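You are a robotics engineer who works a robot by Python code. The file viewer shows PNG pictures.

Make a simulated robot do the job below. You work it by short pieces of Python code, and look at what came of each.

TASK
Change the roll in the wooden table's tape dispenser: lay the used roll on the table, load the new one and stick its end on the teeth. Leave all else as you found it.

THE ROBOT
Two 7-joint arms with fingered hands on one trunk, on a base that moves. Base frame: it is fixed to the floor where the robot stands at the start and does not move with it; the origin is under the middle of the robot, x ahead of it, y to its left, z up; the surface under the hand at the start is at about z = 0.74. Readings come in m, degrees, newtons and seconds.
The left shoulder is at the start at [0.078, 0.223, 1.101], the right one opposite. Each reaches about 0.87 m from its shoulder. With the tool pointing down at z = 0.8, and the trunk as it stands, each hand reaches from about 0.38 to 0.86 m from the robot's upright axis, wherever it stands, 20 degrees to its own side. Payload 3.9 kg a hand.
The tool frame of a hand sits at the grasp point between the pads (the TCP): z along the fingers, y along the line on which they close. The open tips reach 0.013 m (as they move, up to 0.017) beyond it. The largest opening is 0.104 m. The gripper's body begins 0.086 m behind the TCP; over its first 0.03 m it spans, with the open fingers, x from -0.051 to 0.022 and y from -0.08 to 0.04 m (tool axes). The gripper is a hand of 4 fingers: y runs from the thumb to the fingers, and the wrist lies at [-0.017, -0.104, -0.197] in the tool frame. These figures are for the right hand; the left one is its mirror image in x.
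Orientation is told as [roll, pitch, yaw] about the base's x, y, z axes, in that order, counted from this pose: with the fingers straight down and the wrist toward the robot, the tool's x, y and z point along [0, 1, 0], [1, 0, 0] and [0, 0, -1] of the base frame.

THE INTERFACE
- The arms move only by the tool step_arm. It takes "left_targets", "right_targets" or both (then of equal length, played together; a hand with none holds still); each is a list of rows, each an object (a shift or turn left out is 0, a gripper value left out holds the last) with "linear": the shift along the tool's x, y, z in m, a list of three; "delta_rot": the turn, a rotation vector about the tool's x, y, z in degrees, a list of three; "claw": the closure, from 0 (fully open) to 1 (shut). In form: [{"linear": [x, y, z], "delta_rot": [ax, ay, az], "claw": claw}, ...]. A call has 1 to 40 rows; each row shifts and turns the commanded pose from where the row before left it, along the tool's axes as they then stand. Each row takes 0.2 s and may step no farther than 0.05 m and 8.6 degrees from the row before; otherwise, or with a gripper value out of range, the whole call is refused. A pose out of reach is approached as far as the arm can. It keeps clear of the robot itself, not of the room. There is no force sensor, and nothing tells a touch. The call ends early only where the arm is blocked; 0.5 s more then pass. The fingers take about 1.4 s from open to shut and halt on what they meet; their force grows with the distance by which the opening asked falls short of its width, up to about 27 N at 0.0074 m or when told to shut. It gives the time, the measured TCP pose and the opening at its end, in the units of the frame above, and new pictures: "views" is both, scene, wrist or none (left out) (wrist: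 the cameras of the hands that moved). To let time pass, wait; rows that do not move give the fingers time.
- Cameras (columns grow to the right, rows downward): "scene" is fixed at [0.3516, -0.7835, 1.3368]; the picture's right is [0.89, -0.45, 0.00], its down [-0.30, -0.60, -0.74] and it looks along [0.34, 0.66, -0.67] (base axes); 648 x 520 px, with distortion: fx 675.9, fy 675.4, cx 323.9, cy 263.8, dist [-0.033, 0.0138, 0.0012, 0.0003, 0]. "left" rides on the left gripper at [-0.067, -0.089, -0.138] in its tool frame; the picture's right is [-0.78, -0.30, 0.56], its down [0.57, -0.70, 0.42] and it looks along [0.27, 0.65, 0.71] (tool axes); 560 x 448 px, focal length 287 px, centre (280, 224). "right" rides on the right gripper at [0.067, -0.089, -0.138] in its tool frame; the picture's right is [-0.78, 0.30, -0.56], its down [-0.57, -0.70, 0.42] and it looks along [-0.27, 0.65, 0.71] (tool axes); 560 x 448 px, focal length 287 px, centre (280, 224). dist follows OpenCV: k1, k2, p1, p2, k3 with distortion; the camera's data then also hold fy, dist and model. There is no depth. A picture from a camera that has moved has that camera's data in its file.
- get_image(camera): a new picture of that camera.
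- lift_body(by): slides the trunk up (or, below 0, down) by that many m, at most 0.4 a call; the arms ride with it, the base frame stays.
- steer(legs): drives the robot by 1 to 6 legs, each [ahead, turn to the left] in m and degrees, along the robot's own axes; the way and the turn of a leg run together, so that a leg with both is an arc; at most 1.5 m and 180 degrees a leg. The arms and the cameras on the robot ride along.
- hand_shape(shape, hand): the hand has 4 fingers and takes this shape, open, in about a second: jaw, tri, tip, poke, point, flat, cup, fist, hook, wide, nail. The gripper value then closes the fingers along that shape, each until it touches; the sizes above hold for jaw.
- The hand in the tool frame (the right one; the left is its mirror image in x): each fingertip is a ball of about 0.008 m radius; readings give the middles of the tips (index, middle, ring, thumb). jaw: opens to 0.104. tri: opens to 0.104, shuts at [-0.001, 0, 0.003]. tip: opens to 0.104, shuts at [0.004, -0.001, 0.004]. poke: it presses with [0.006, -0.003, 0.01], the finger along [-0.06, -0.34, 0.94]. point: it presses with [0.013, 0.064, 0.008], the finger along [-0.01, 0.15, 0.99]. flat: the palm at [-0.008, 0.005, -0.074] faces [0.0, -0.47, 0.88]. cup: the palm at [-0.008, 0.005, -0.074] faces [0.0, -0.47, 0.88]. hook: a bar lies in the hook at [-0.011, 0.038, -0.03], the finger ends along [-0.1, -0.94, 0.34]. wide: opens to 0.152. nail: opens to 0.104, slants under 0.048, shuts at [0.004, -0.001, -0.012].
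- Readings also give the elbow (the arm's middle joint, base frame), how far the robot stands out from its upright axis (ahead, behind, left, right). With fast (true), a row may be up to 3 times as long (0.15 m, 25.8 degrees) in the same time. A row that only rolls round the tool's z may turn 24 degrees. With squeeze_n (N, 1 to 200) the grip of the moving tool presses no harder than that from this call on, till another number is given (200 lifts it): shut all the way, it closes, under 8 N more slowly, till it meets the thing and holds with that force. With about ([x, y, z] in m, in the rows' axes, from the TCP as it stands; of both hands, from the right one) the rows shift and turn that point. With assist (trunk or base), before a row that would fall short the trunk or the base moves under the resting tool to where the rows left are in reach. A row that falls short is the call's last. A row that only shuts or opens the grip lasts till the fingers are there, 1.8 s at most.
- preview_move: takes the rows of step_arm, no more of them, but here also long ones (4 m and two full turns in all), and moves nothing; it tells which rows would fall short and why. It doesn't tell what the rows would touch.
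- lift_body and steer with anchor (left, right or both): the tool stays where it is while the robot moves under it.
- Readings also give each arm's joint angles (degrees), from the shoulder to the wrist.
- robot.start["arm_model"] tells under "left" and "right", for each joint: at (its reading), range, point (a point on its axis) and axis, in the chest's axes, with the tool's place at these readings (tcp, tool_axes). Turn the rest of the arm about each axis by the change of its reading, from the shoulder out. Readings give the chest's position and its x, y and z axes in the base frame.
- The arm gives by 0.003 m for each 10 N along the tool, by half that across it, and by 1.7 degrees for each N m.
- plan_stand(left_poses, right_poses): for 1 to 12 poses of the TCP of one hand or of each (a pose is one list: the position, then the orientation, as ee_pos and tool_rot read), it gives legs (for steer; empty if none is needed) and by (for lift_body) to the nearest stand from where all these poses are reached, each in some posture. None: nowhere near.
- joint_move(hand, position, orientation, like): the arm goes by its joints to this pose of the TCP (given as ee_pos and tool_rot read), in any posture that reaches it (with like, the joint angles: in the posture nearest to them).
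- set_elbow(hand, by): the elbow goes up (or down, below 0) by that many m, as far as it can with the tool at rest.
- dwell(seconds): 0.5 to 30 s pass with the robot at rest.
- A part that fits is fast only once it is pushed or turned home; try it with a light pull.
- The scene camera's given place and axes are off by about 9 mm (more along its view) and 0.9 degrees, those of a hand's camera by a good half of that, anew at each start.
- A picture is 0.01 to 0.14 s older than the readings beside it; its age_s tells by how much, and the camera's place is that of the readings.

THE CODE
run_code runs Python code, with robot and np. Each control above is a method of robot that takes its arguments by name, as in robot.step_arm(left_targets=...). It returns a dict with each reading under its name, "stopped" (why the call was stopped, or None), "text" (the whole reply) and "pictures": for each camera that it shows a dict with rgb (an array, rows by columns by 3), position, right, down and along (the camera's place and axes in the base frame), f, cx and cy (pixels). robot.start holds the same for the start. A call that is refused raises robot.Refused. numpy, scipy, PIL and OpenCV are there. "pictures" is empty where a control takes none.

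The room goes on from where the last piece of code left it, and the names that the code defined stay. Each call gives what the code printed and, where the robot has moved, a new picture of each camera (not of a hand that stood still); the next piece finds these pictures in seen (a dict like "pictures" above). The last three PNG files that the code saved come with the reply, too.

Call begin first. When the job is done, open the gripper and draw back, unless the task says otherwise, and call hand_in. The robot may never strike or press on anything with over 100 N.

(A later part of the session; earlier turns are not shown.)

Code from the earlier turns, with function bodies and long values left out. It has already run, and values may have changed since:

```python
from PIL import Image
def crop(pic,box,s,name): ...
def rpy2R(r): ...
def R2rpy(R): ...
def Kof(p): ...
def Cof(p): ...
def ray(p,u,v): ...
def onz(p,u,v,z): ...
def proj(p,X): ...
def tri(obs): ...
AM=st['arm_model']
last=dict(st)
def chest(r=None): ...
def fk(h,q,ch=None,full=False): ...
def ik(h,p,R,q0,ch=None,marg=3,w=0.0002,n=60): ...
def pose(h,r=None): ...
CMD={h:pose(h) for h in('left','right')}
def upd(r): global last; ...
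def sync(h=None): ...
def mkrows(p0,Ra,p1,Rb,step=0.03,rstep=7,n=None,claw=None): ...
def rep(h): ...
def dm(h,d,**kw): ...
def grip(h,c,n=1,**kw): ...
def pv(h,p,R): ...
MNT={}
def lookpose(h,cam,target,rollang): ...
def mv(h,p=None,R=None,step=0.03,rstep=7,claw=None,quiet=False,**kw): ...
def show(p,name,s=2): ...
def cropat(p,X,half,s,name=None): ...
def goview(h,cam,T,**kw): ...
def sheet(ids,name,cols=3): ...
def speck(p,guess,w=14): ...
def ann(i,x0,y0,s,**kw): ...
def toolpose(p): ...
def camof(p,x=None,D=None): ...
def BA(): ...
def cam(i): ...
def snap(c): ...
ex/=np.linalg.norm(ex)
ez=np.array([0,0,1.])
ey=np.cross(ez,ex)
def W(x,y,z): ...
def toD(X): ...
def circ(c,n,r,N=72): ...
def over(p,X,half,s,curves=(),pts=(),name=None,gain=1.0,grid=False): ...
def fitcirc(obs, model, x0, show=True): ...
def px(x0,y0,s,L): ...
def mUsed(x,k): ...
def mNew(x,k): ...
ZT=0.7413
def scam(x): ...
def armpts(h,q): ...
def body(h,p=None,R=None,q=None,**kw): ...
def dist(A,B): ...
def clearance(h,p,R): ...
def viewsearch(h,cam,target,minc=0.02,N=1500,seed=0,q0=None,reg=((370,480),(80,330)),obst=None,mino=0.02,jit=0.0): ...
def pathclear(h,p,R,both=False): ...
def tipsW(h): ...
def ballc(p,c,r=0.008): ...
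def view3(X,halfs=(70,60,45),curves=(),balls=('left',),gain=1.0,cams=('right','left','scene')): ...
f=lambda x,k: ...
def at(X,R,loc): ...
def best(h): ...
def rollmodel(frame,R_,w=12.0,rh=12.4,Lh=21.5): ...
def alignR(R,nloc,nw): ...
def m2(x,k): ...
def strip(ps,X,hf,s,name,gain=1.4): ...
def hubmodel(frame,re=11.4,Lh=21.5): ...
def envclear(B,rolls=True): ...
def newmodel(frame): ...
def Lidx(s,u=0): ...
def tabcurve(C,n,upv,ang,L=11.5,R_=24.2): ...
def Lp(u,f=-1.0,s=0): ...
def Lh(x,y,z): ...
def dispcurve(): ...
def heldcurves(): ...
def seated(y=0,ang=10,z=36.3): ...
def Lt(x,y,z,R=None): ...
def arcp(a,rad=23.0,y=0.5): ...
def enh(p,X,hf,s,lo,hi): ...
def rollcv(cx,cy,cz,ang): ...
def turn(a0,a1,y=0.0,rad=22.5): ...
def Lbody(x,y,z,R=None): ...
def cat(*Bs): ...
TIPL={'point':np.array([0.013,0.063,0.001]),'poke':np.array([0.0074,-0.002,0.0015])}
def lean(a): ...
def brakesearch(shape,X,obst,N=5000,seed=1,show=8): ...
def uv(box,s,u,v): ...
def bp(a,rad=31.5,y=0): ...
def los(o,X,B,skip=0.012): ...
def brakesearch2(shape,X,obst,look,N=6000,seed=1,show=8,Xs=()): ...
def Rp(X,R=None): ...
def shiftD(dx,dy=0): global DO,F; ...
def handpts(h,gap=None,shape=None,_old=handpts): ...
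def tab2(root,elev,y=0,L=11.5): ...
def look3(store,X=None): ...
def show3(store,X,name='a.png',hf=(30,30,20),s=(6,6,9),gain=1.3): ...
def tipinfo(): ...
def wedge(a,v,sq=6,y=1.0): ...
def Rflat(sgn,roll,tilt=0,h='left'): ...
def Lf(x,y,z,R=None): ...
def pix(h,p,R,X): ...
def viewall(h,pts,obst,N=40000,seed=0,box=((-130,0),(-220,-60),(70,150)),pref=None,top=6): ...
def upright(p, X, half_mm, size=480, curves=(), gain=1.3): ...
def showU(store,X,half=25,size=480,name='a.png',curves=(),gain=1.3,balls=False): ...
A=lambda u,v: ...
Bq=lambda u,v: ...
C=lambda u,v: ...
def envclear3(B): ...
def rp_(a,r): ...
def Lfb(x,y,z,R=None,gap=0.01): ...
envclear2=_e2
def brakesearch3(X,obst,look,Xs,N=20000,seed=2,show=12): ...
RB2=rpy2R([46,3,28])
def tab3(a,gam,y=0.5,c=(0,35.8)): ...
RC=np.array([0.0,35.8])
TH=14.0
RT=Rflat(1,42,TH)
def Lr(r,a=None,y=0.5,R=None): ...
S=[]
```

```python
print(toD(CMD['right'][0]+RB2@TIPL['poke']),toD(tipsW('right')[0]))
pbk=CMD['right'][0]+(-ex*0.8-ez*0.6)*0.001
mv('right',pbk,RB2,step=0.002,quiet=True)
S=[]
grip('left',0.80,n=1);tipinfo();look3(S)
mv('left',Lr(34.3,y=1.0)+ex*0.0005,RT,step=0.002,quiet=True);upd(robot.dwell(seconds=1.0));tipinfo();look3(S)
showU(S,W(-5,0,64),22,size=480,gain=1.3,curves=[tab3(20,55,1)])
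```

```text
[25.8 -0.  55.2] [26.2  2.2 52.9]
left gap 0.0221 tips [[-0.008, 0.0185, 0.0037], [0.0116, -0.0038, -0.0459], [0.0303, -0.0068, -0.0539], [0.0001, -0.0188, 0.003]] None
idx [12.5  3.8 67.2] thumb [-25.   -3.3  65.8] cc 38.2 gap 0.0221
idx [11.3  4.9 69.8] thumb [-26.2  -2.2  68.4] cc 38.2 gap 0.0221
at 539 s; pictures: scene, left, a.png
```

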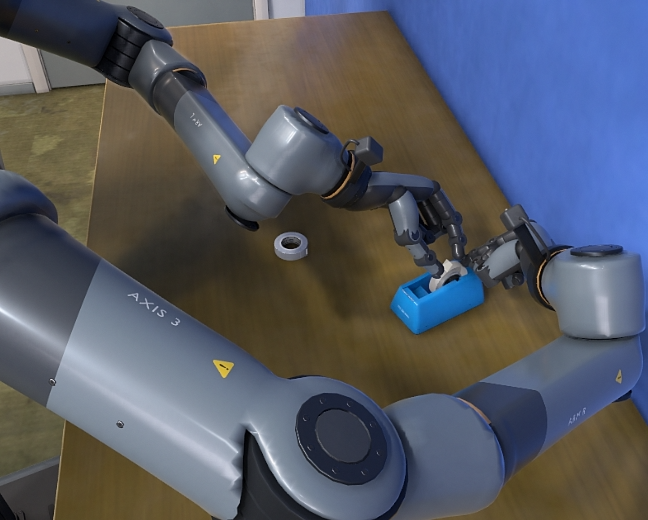

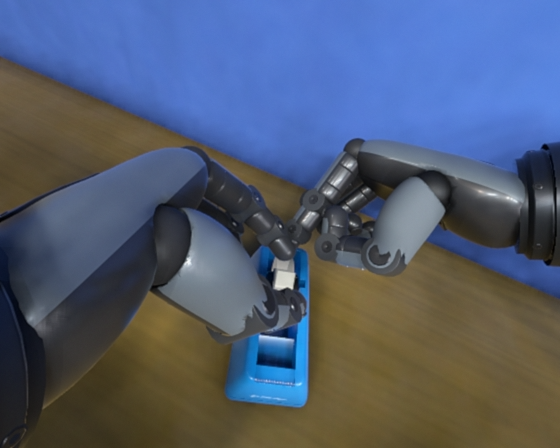

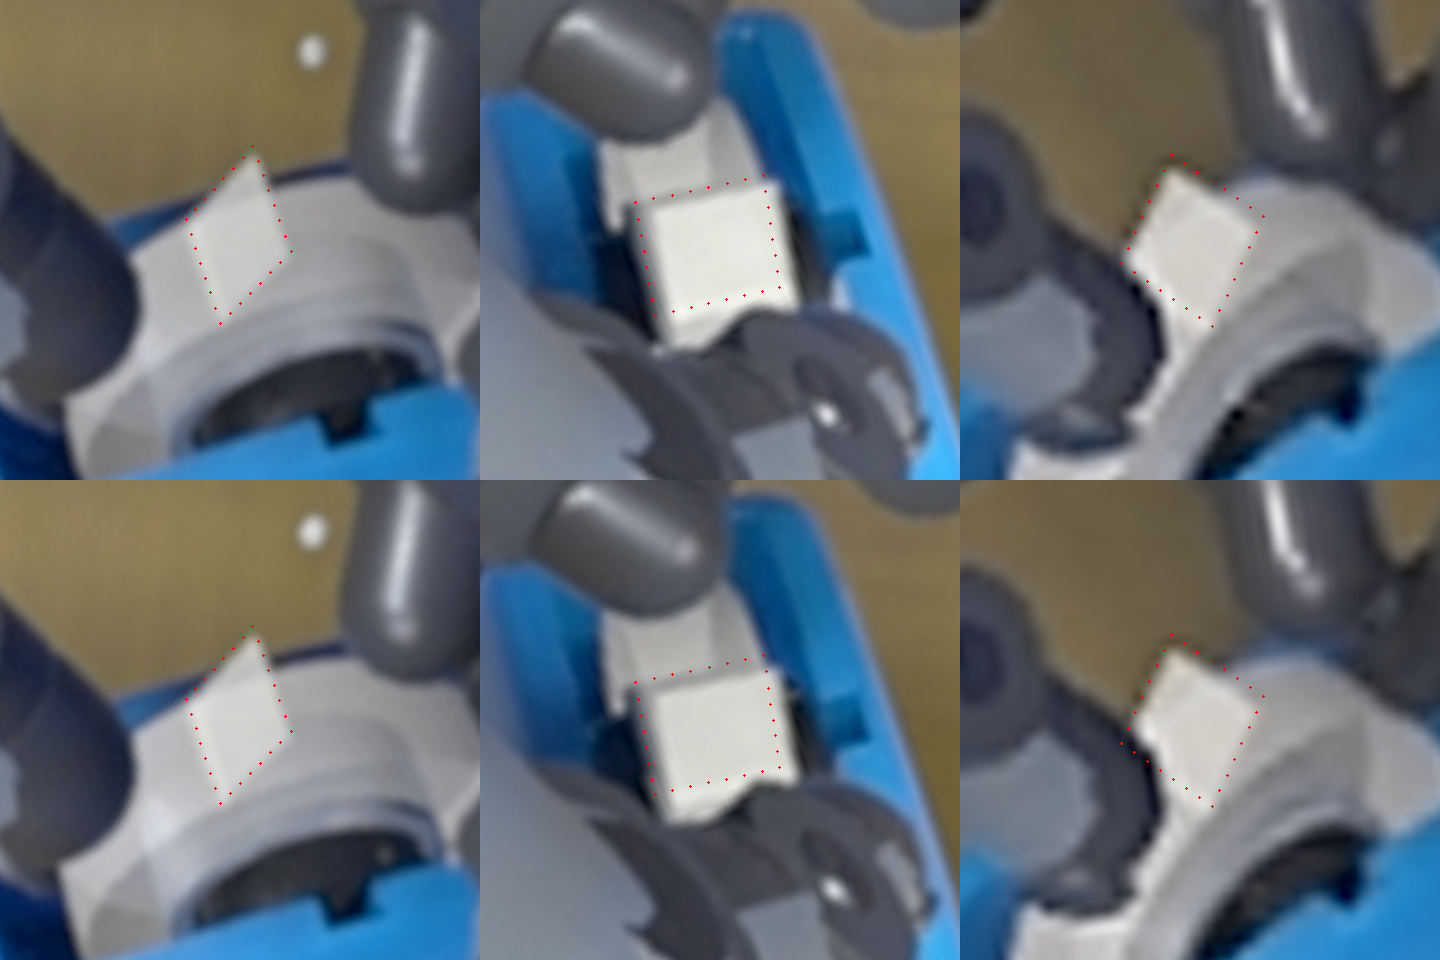

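```python
S=[]
p0=CMD['left'][0].copy()
for dx,dy in((-6,-3),(-11,-3),(-15.5,-3)):
    mv('left',p0+ex*dx/1e3+ey*dy/1e3,RT,step=0.002,quiet=True);tipinfo();look3(S)
showU(S,W(-8,0,64),22,size=420,gain=1.3,curves=[tab3(21,0,1)])
```

```text
idx [ 6.2  0.9 70.7] thumb [-31.3  -6.1  69.3] cc 38.2 gap 0.0221
idx [ 0.8  1.3 70.1] thumb [-36.7  -5.8  68.7] cc 38.2 gap 0.0221
idx [-2.   1.2 69.7] thumb [-39.5  -5.8  68.3] cc 38.2 gap 0.0221
at 542 s; pictures: scene, left, a.png
```

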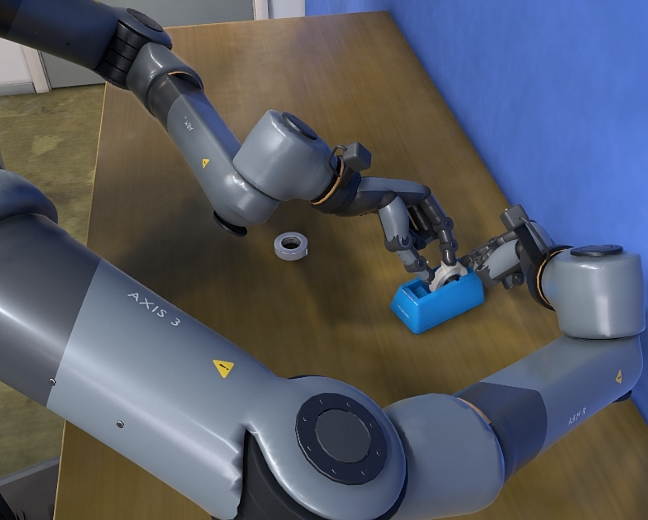

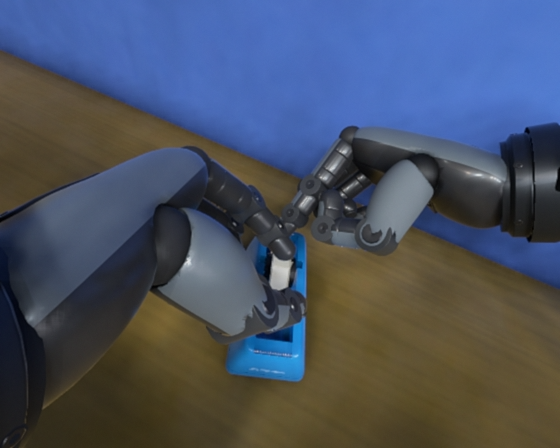

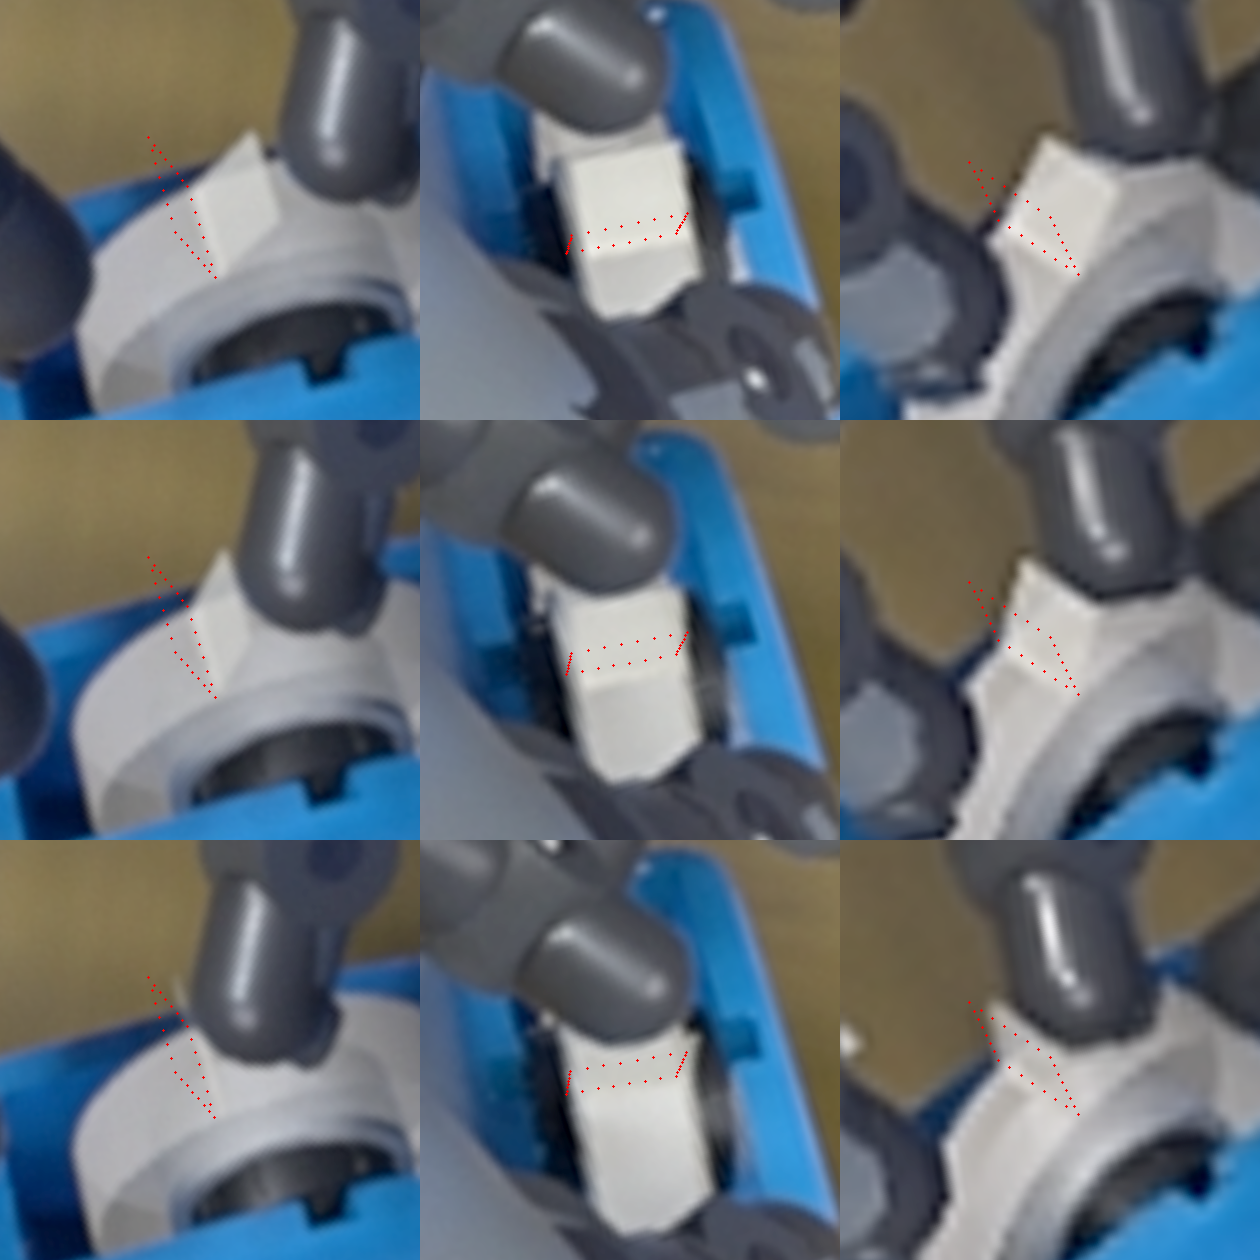

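```python
mv('left',p0-ex*17.3/1e3-ey*3/1e3,RT,step=0.002,quiet=True)
mv('left',p0-ex*15/1e3-ey*3/1e3+[0,0,0.002],RT,step=0.002,quiet=True)
mv('left',p0-ex*14/1e3-ey*3/1e3+[0,0,0.016],RT,step=0.005,quiet=True)
TH=21.0
for rho,tl in((50,24),(56,24),(62,24)):
    R=Rflat(1,rho,tl);p=Lr(31.5,R=R);q,e=ik('left',p,R,last['left_joint angles'],marg=5);p2=Lf(-78,0,45,R);q2,e2=ik('left',p2,R,q,marg=5)
    B=body('left',p,R,q,gap=0.005);B2=body('left',p2,R,q2,gap=0.005)
    print(rho,R2rpy(R).round(0),q.round(0),round(e,4),q2.round(0),round(e2,4),round(dist(B,body('right')),4),round((B[0][:,2]-B[1]-ZT).min(),3),round((B2[0][:,2]-B2[1]-ZT).min(),3),toD(p+R@MNT['left'][0]))
S=[];look3(S)
showU(S,W(-10,0,64),20,size=480,gain=1.2,curves=[tab3(21,0,1)])
```

```text
50 [-54.  -2.  22.] [ 46.  27. -80. 100. -15. -59. 150.] 0.0 [ 41.  26. -85. 105. -23. -66. 153.] 0.0 0.0106 0.052 0.032 [-121.1   45.5  196.9]
56 [-59.  -0.  20.] [ 40.  27. -76.  99. -21. -50. 151.] 0.0 [ 34.  26. -80. 104. -29. -56. 154.] 0.0 0.0106 0.046 0.026 [-118.8   62.5  191.8]
62 [-65.   1.  18.] [ 34.  26. -71.  96. -27. -41. 152.] 0.0 [ 27.  26. -75. 102. -36. -46. 155.] 0.0 0.0106 0.039 0.019 [-115.8   78.8  185.1]
at 544 s; pictures: scene, left, a.png
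```

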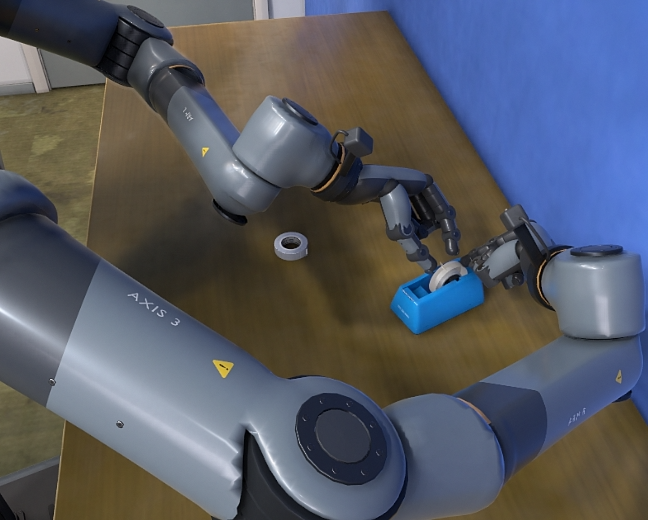

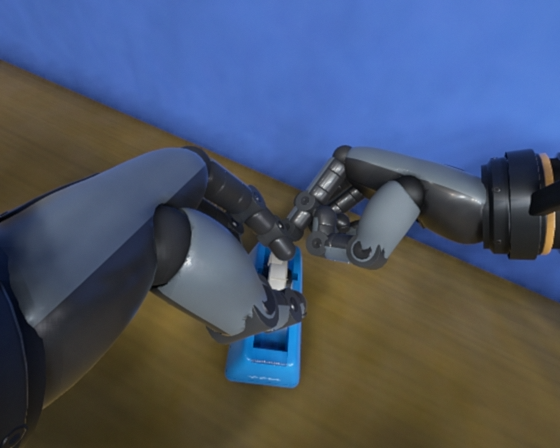

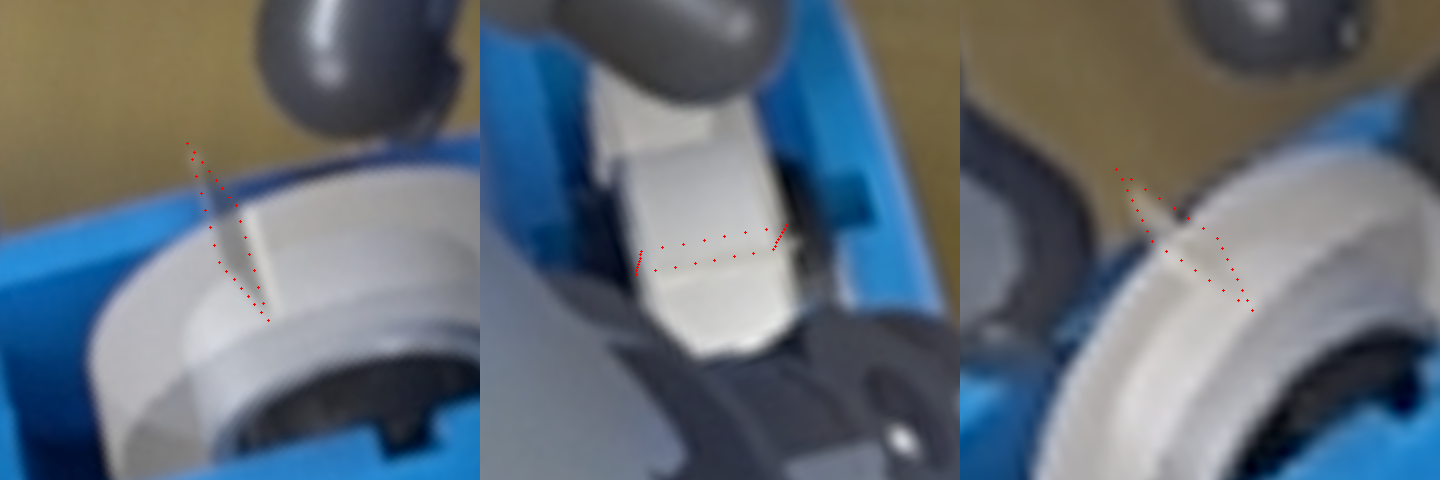

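```python
RT=Rflat(1,56,24)
p1=Lr(52,y=0.5);print(pathclear('left',p1,RT,True))
mv('left',CMD['left'][0]+[0,0,0.006],quiet=True)
mv('left',p1,RT,step=0.01,rstep=4)
grip('left',0.945,n=2,squeeze_n=5)
S=[]
mv('left',Lr(44,y=0.5),RT,step=0.003,quiet=True);tipinfo();look3(S)
mv('left',Lr(38,y=0.5),RT,step=0.003,quiet=True);tipinfo();look3(S)
showU(S,W(-12,0,68),22,size=480,gain=1.3,curves=[tab3(21,0,1)],balls=True)
```

```text
(np.float64(0.0117), np.float64(0.0213))
left pos [ 0.7197 -0.3333  0.8219] rot [-58.7, -0.2, 20.0] gap 0.0221 err mm [-0.3  0.4 -0.9] deg [ 0.5  0.2 -0.1] q [41.9, 28.0, -76.2, 102.7, -17.7, -53.9, 149.5] t 546.2
left gap 0.0069 tips [[-0.0068, 0.0079, 0.0028], [0.0114, -0.0041, -0.048], [0.0298, -0.0068, -0.056], [0.0, -0.008, 0.0015]] None
idx [-4.7  2.  80.9] thumb [-25.7   1.6  75.8] cc 21.6 gap 0.0036
idx [-3.9  0.5 74.9] thumb [-24.9   0.1  69.8] cc 21.6 gap 0.0036
at 549 s; pictures: scene, left, a.png
```

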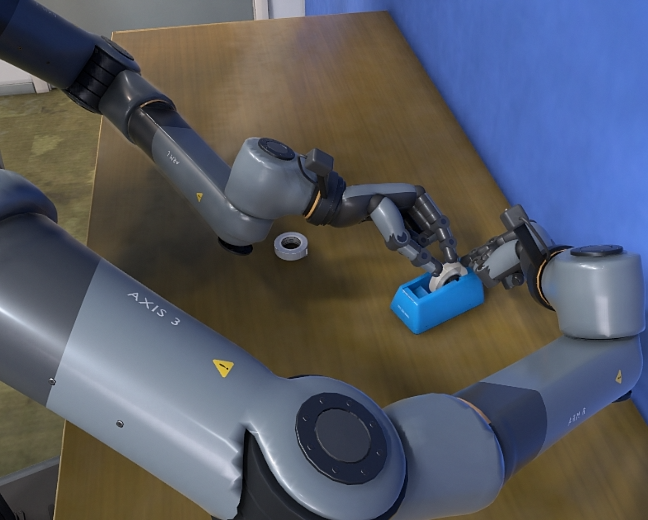

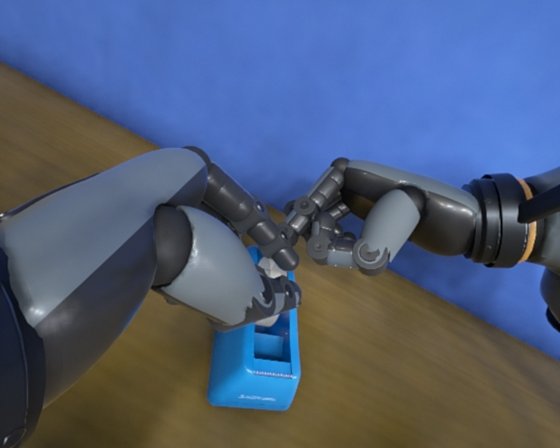

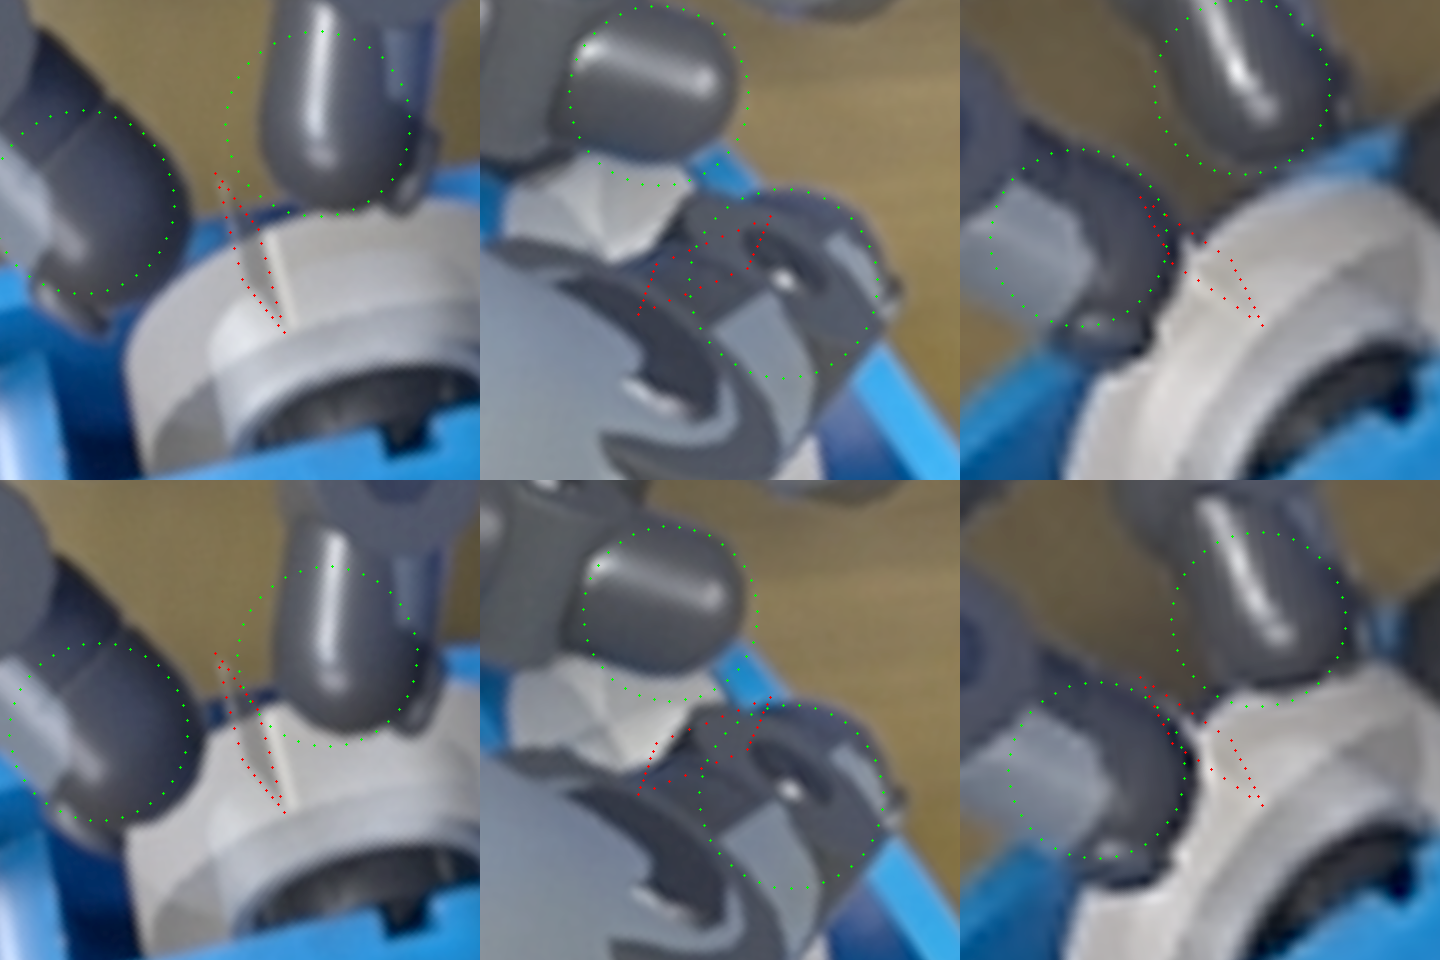

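```python
S=[]
mv('left',Lr(31.0,y=0.5),RT,step=0.002,quiet=True);tipinfo();look3(S)
grip('left',1.0,n=2,squeeze_n=5);upd(robot.dwell(seconds=0.5));tipinfo();look3(S)
showU(S,W(-10,0,65),20,size=480,gain=1.3,curves=[tab3(21,0,1)])
```

```text
idx [ 0.1 -0.7 68.4] thumb [-20.9  -1.1  63.3] cc 21.6 gap 0.0036
left gap 0.0 tips [[-0.0069, 0.0048, 0.0054], [0.0109, -0.0028, -0.0495], [0.0304, -0.0068, -0.0573], [0.0006, -0.0067, 0.0033]] None
idx [-4.7 -1.5 67.9] thumb [-15.2   1.   61.5] cc 12.5 gap 0.0
at 552 s; pictures: scene, left, a.png
```

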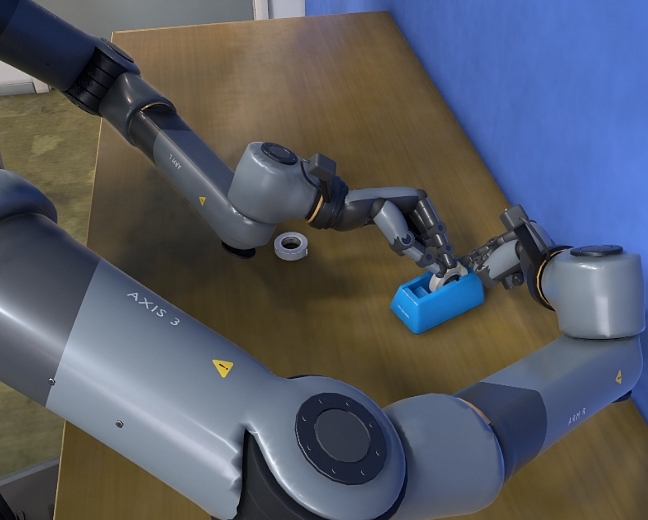

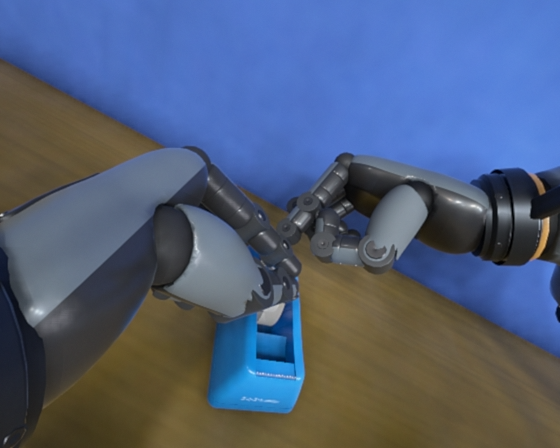

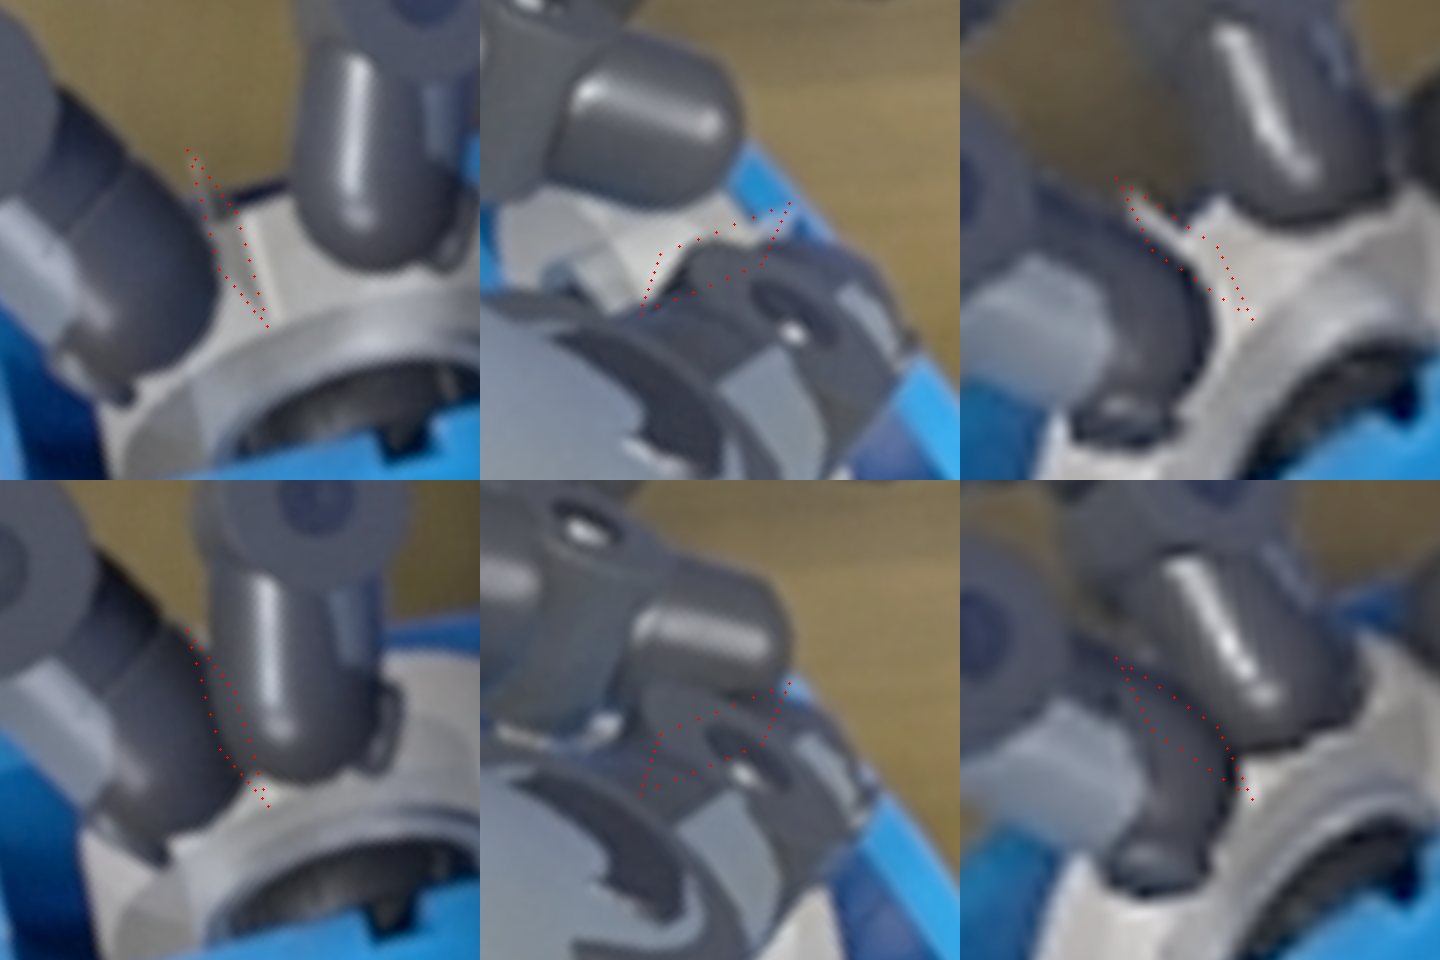

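```python
S=[]
for r in(33.5,36,39):
    mv('left',Lr(r,y=0.5),RT,step=0.0015,quiet=True);tipinfo();look3(S)
showU(S,W(-10,0,62),22,size=420,gain=1.3,curves=[rollcv(0,0.5,35.5,0)[1]])
```

```text
idx [-5.9 -1.4 70.1] thumb [-18.7   0.7  63.3] cc 14.6 gap 0.0
idx [-6.4 -0.9 70.7] thumb [-17.9   1.5  65. ] cc 13.1 gap 0.0
idx [-5.9 -0.8 73.2] thumb [-17.4   1.6  67.5] cc 13.1 gap 0.0
at 554 s; pictures: scene, left, a.png
```

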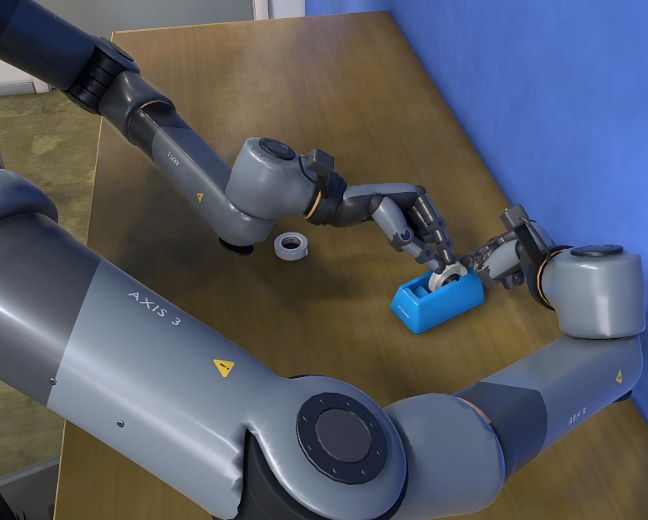

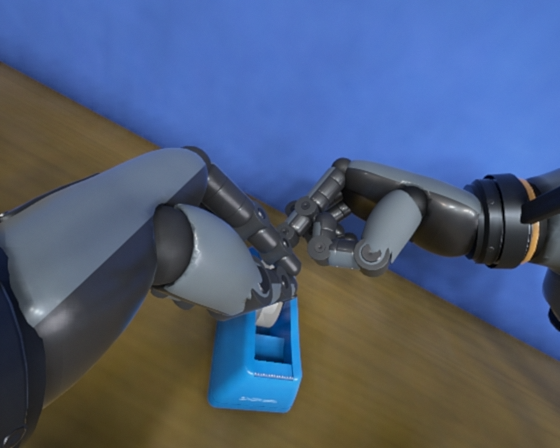

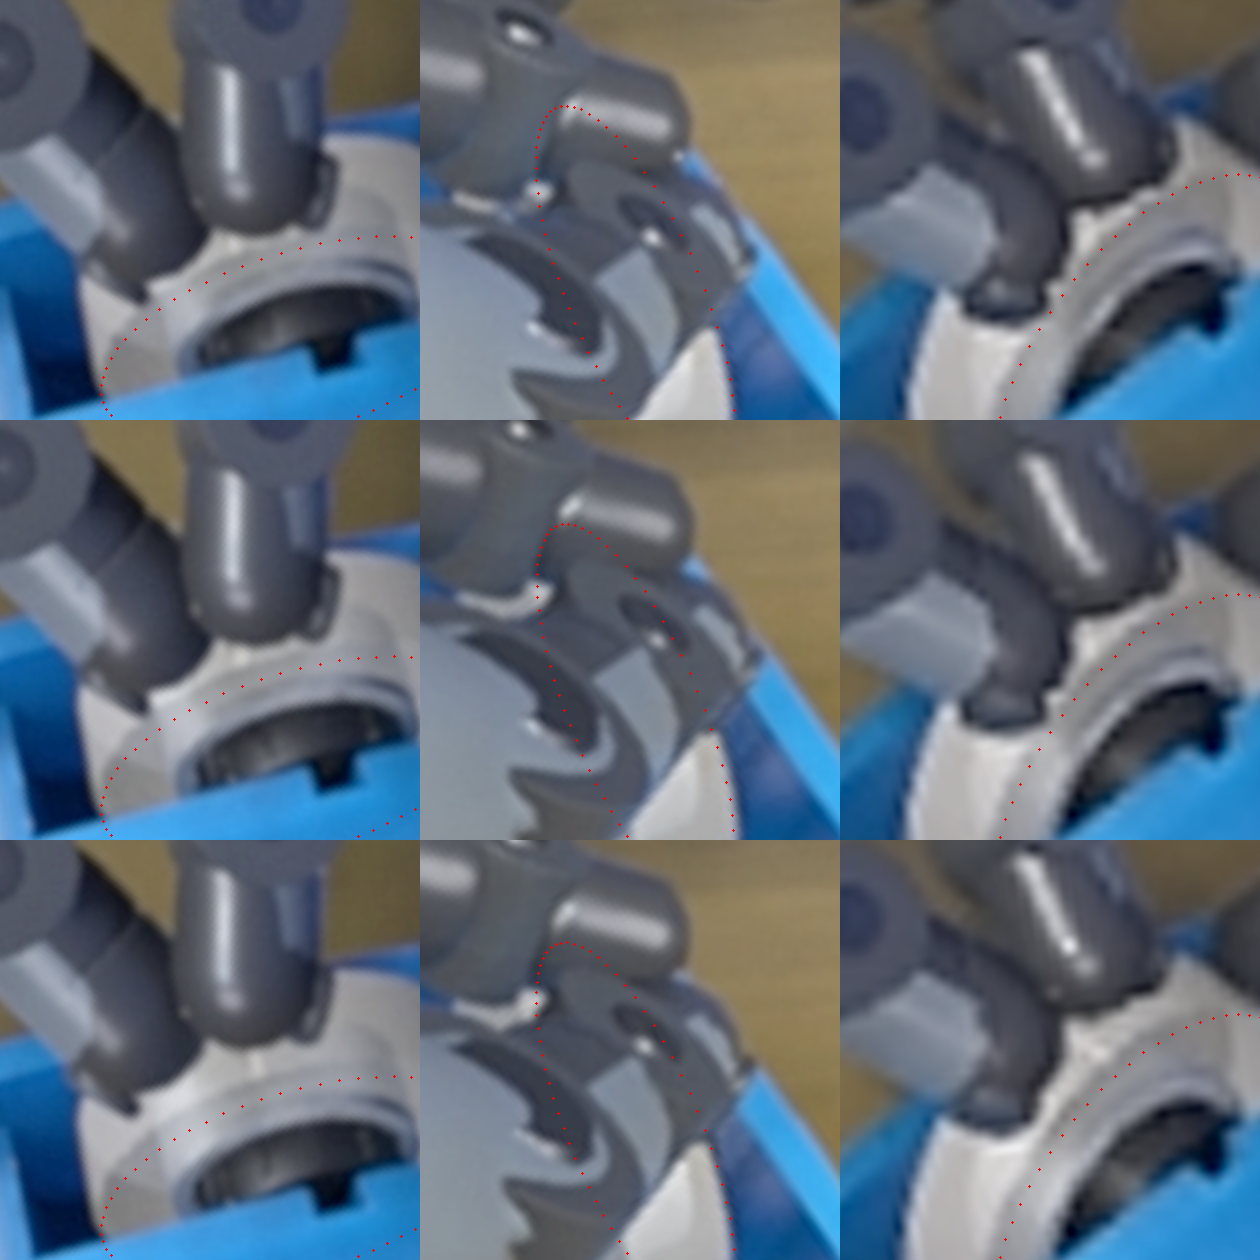

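```python
S=[]
for r,a in((42,22),(46,25)):
    mv('left',Lr(r,a,y=0.5),RT,step=0.0015,quiet=True);tipinfo();look3(S)
showU(S,W(-12,0,66),22,size=480,gain=1.2,curves=[rollcv(0,0.5,35.5,0)[1]])
```

```text
idx [-9.4 -0.2 76.1] thumb [-20.9   2.2  70.4] cc 13.1 gap 0.0
idx [-11.5  -1.6  79.6] thumb [-23.6   1.6  74.6] cc 13.4 gap 0.0
at 556 s; pictures: scene, left, a.png
```

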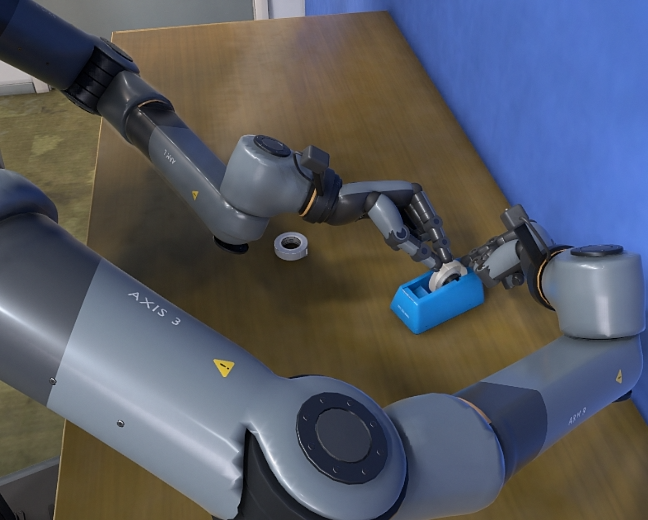

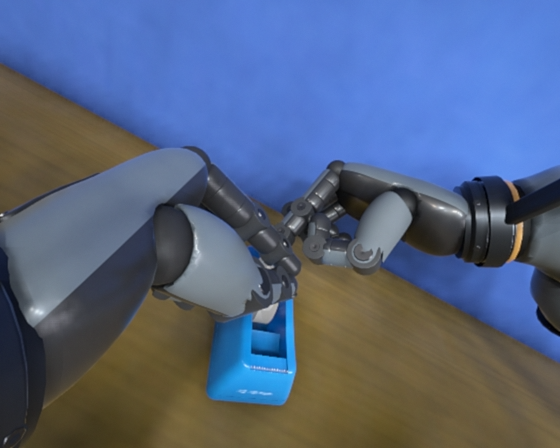

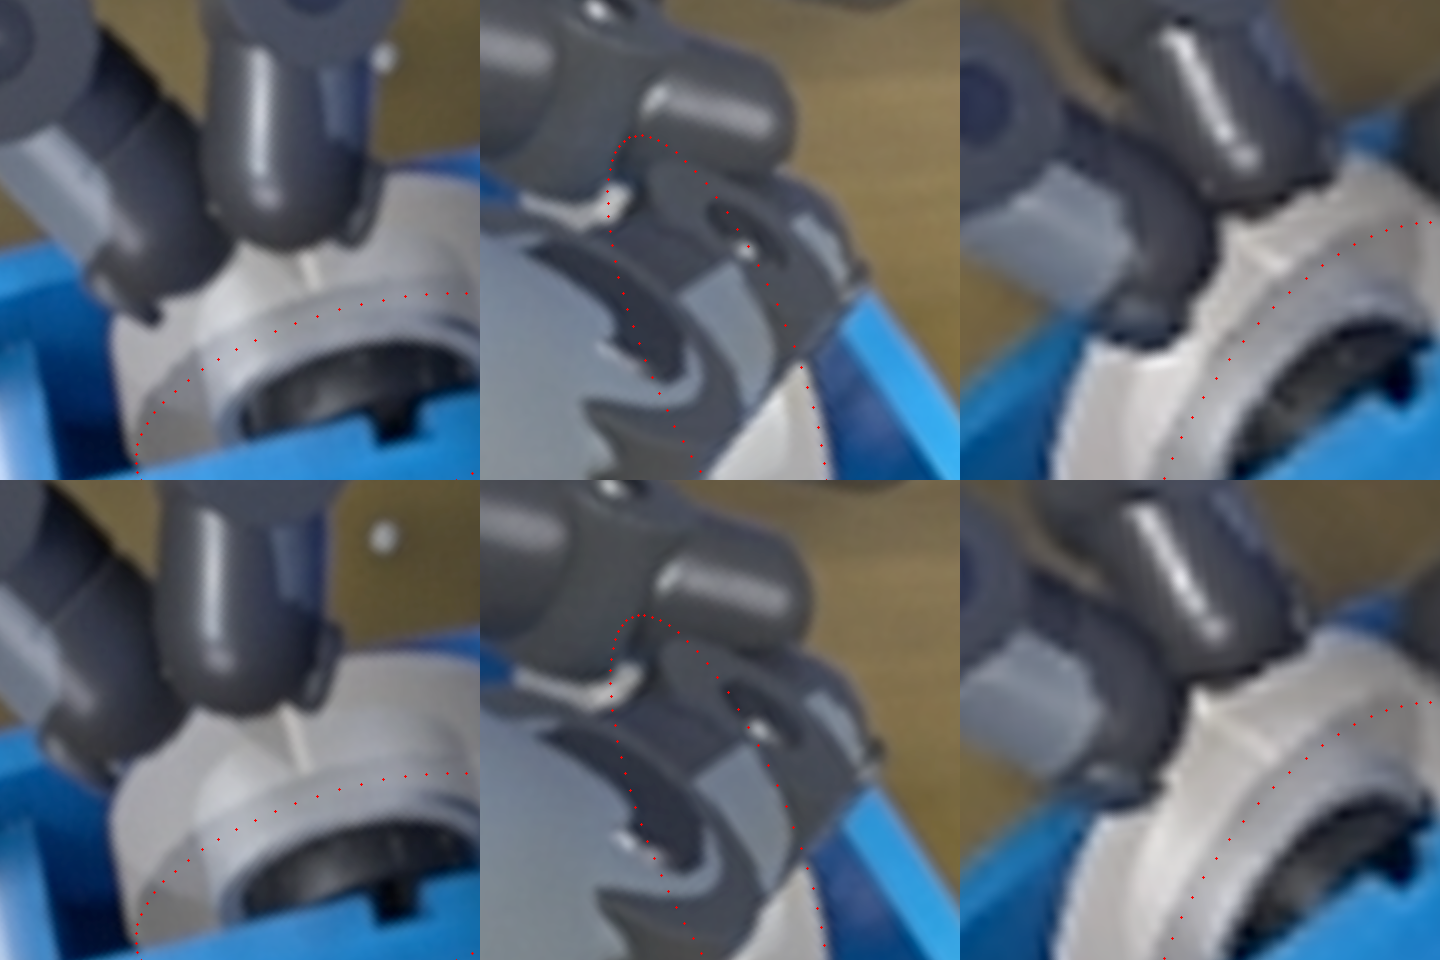

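```python
S=[];look3(S)
showU(S,W(-20,0,55),55,600,'a.png') if False else None
print(tipinfo())
```

```text
idx [-11.5  -1.6  79.6] thumb [-23.6   1.6  74.6] cc 13.4 gap 0.0
None
at 556 s; pictures: none, as the robot has not moved
```

```python
showU(S,W(-15,0,60),42,640,'a.png')
Image.fromarray(S[0][2]['rgb']).save('b.png')
Image.fromarray(np.hstack([S[0][0]['rgb'],S[0][1]['rgb']])).save('c.png')
```

```text
at 556 s; pictures: a.png, b.png, c.png
```

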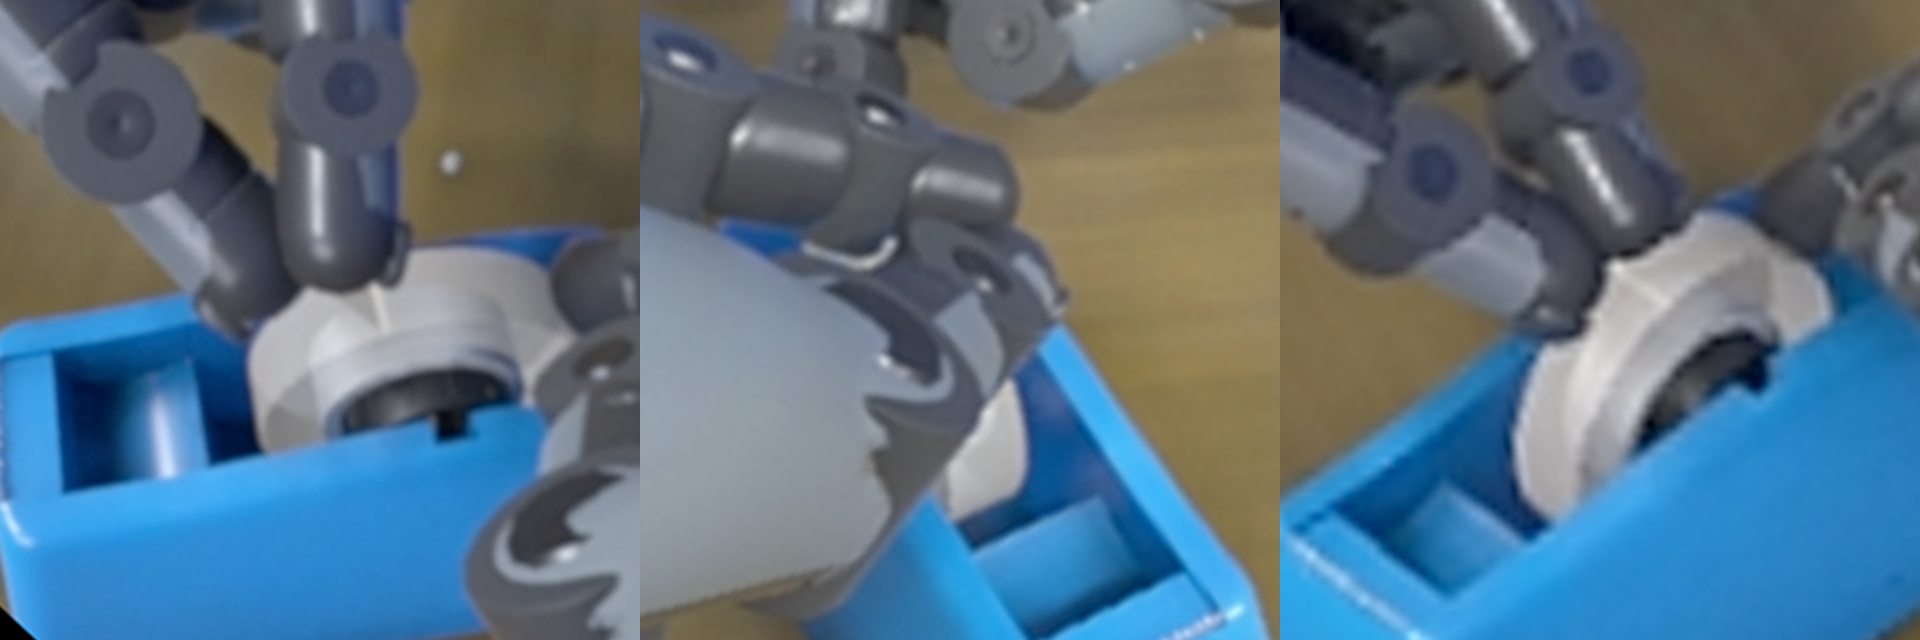

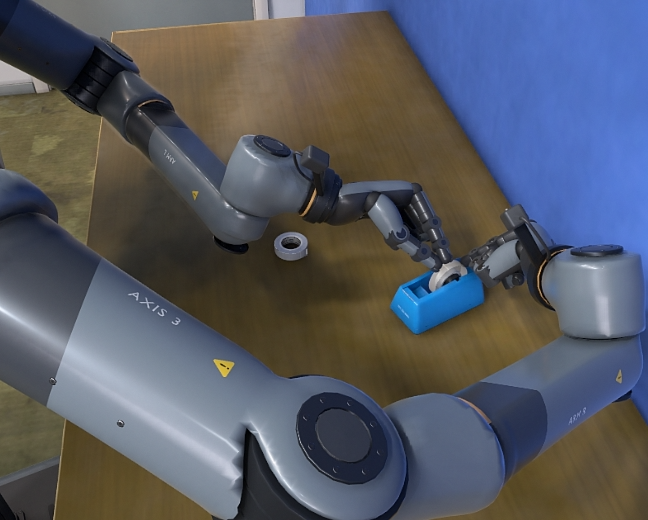

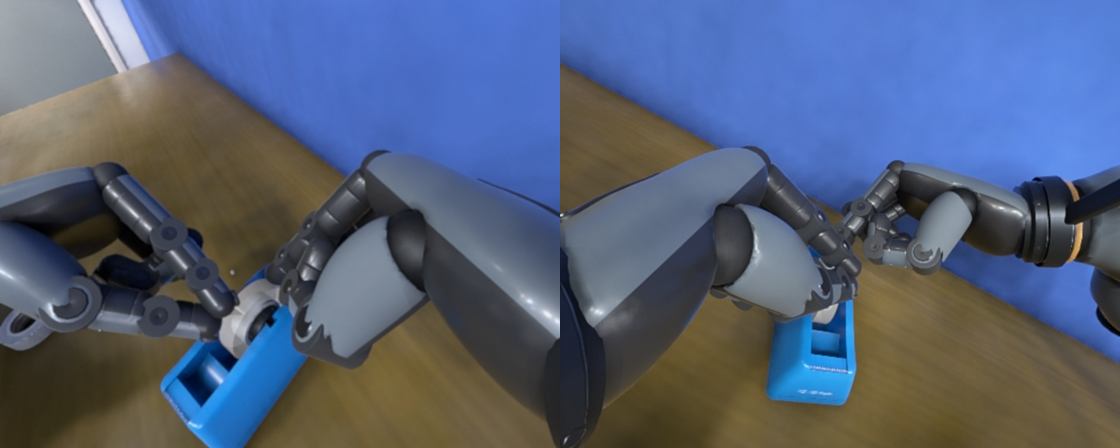

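```python
q0=last['left_joint angles'];print(q0,AM['left']['range'])
O=body('right')
for roll in (56,70,80):
  for tilt in (24,40,55,70,85):
    R=Rflat(1,roll,tilt);out=[]
    for (x,z) in ((-40,66),(-75,55),(-80,38)):
        p=Lf(x,0.5,z,R);q,e=ik('left',p,R,q0);B=body('left',p,R,q,gap=0.0,shape='tip')
        tab=(B[0][:,2]-B[1]-ZT).min()
        Wc,r=B;qq=np.c_[np.maximum(np.linalg.norm(Wc[:,:2]-[0.608,-0.165],axis=1)-0.026,0),np.maximum(Wc[:,2]-ZT-0.013,0)]
        out.append((round(e*1e3,1),round(tab*1e3),round(envclear2(B)*1e3),round((np.linalg.norm(qq,axis=1)-r).min()*1e3),round(dist(B,O)*1e3)))
    print(roll,tilt,out,np.round(q))
```

```text
[37.9, 26.1, -73.4, 101.5, -19.5, -52.7, 146.2] [[-66.0, 170.0], [-23.0, 147.0], [-147.0, 147.0], [2.0, 144.0], [-164.0, 164.0], [-115.0, 115.0], [-172.0, 172.0]]
56 24 [(np.float64(0.0), 47, 6, 69, 35), (np.float64(0.0), 36, -2, 68, 62), (np.float64(0.0), 19, -10, 55, 73)] [ 31.  25. -78. 103. -31. -55. 152.]
56 40 [(np.float64(0.0), 43, 4, 44, 34), (np.float64(0.0), 32, -3, 50, 62), (np.float64(0.0), 15, -8, 42, 73)] [ 33.  25. -84.  95. -53. -56. 164.]
56 55 [(np.float64(0.0), 9, 3, 20, 35), (np.float64(0.0), -2, -5, 34, 63), (np.float64(0.0), -19, -19, 32, 73)] [ 20.  19. -71.  85. -84. -47. 169.]
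56 70 [(np.float64(16.5), -34, -34, 14, 36), (np.float64(13.7), -45, -45, 31, 64), (np.float64(18.2), -62, -62, 31, 74)] [ 26.  19. -78.  80. -90. -58. 169.]
56 85 [(np.float64(31.3), -75, -75, -1, 37), (np.float64(26.0), -86, -86, 24, 66), (np.float64(30.0), -103, -103, 27, 76)] [ 37.  18. -90.  72. -90. -73. 169.]
70 24 [(np.float64(0.0), 32, 6, 34, 34), (np.float64(0.0), 21, -1, 32, 62), (np.float64(0.0), 4, -10, 20, 73)] [ 22.  26. -71.  96. -48. -33. 166.]
70 40 [(np.float64(0.4), 19, 5, 10, 34), (np.float64(2.6), 11, -3, 15, 62), (np.float64(8.0), -5, -9, 11, 73)] [  1.  11. -48.  89. -90. -12. 169.]
70 55 [(np.float64(29.3), -13, -13, -8, 35), (np.float64(29.4), -24, -24, 9, 63), (np.float64(34.4), -41, -41, 8, 73)] [ 12.  18. -59.  89. -90. -27. 169.]
70 70 [(np.float64(51.4), -48, -48, -28, 36), (np.float64(48.8), -59, -59, -2, 64), (np.float64(53.0), -76, -76, 1, 74)] [ 25.  24. -74.  86. -90. -46. 169.]
70 85 [(np.float64(64.6), -78, -78, -48, 37), (np.float64(59.0), -89, -89, -13, 66), (np.float64(62.4), -106, -106, -9, 76)] [ 40.  24. -90.  80. -90. -64. 169.]
80 24 [(np.float64(0.0), 22, 6, 9, 34), (np.float64(0.0), 11, -1, 5, 62), (np.float64(0.0), -6, -10, -7, 72)] [ -2.   7. -48.  91. -40.  -6. 132.]
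80 40 [(np.float64(0.0), -2, -2, -13, 34), (np.float64(0.0), -13, -13, -14, 62), (np.float64(0.0), -30, -30, -20, 72)] [ -9.  -3. -41.  87. -29.   9.  96.]
80 55 [(np.float64(52.4), -32, -32, -40, 35), (np.float64(53.2), -43, -43, -17, 63), (np.float64(58.2), -60, -60, -14, 73)] [  8.  17. -52.  91. -90. -14. 169.]
80 70 [(np.float64(76.1), -59, -59, -52, 36), (np.float64(74.0), -70, -70, -25, 64), (np.float64(78.2), -87, -87, -22, 72)] [ 23.  25. -69.  90. -90. -35. 169.]
80 85 [(np.float64(89.4), -81, -81, -52, 37), (np.float64(83.8), -92, -92, -44, 66), (np.float64(86.8), -109, -109, -39, 70)] [ 41.  27. -90.  84. -90. -57. 169.]
at 556 s; pictures: none, as the robot has not moved
```

```python
S=[]
for (x,z,t) in ((-24,75.5,28),(-29,73.5,32)):
    RT=Rflat(1,56,t)
    mv('left',Lf(x,0.5,z,RT),RT,step=0.0015,rstep=1.5,quiet=True);tipinfo();look3(S)
showU(S,W(-20,0,60),42,600,'a.png')
```

```text
idx [-16.6  -0.5  78.9] thumb [-26.9   1.4  71.3] cc 12.9 gap 0.0
idx [-21.7   0.3  77.5] thumb [-31.4   2.2  69.3] cc 12.9 gap 0.0
at 559 s; pictures: scene, left, a.png
```

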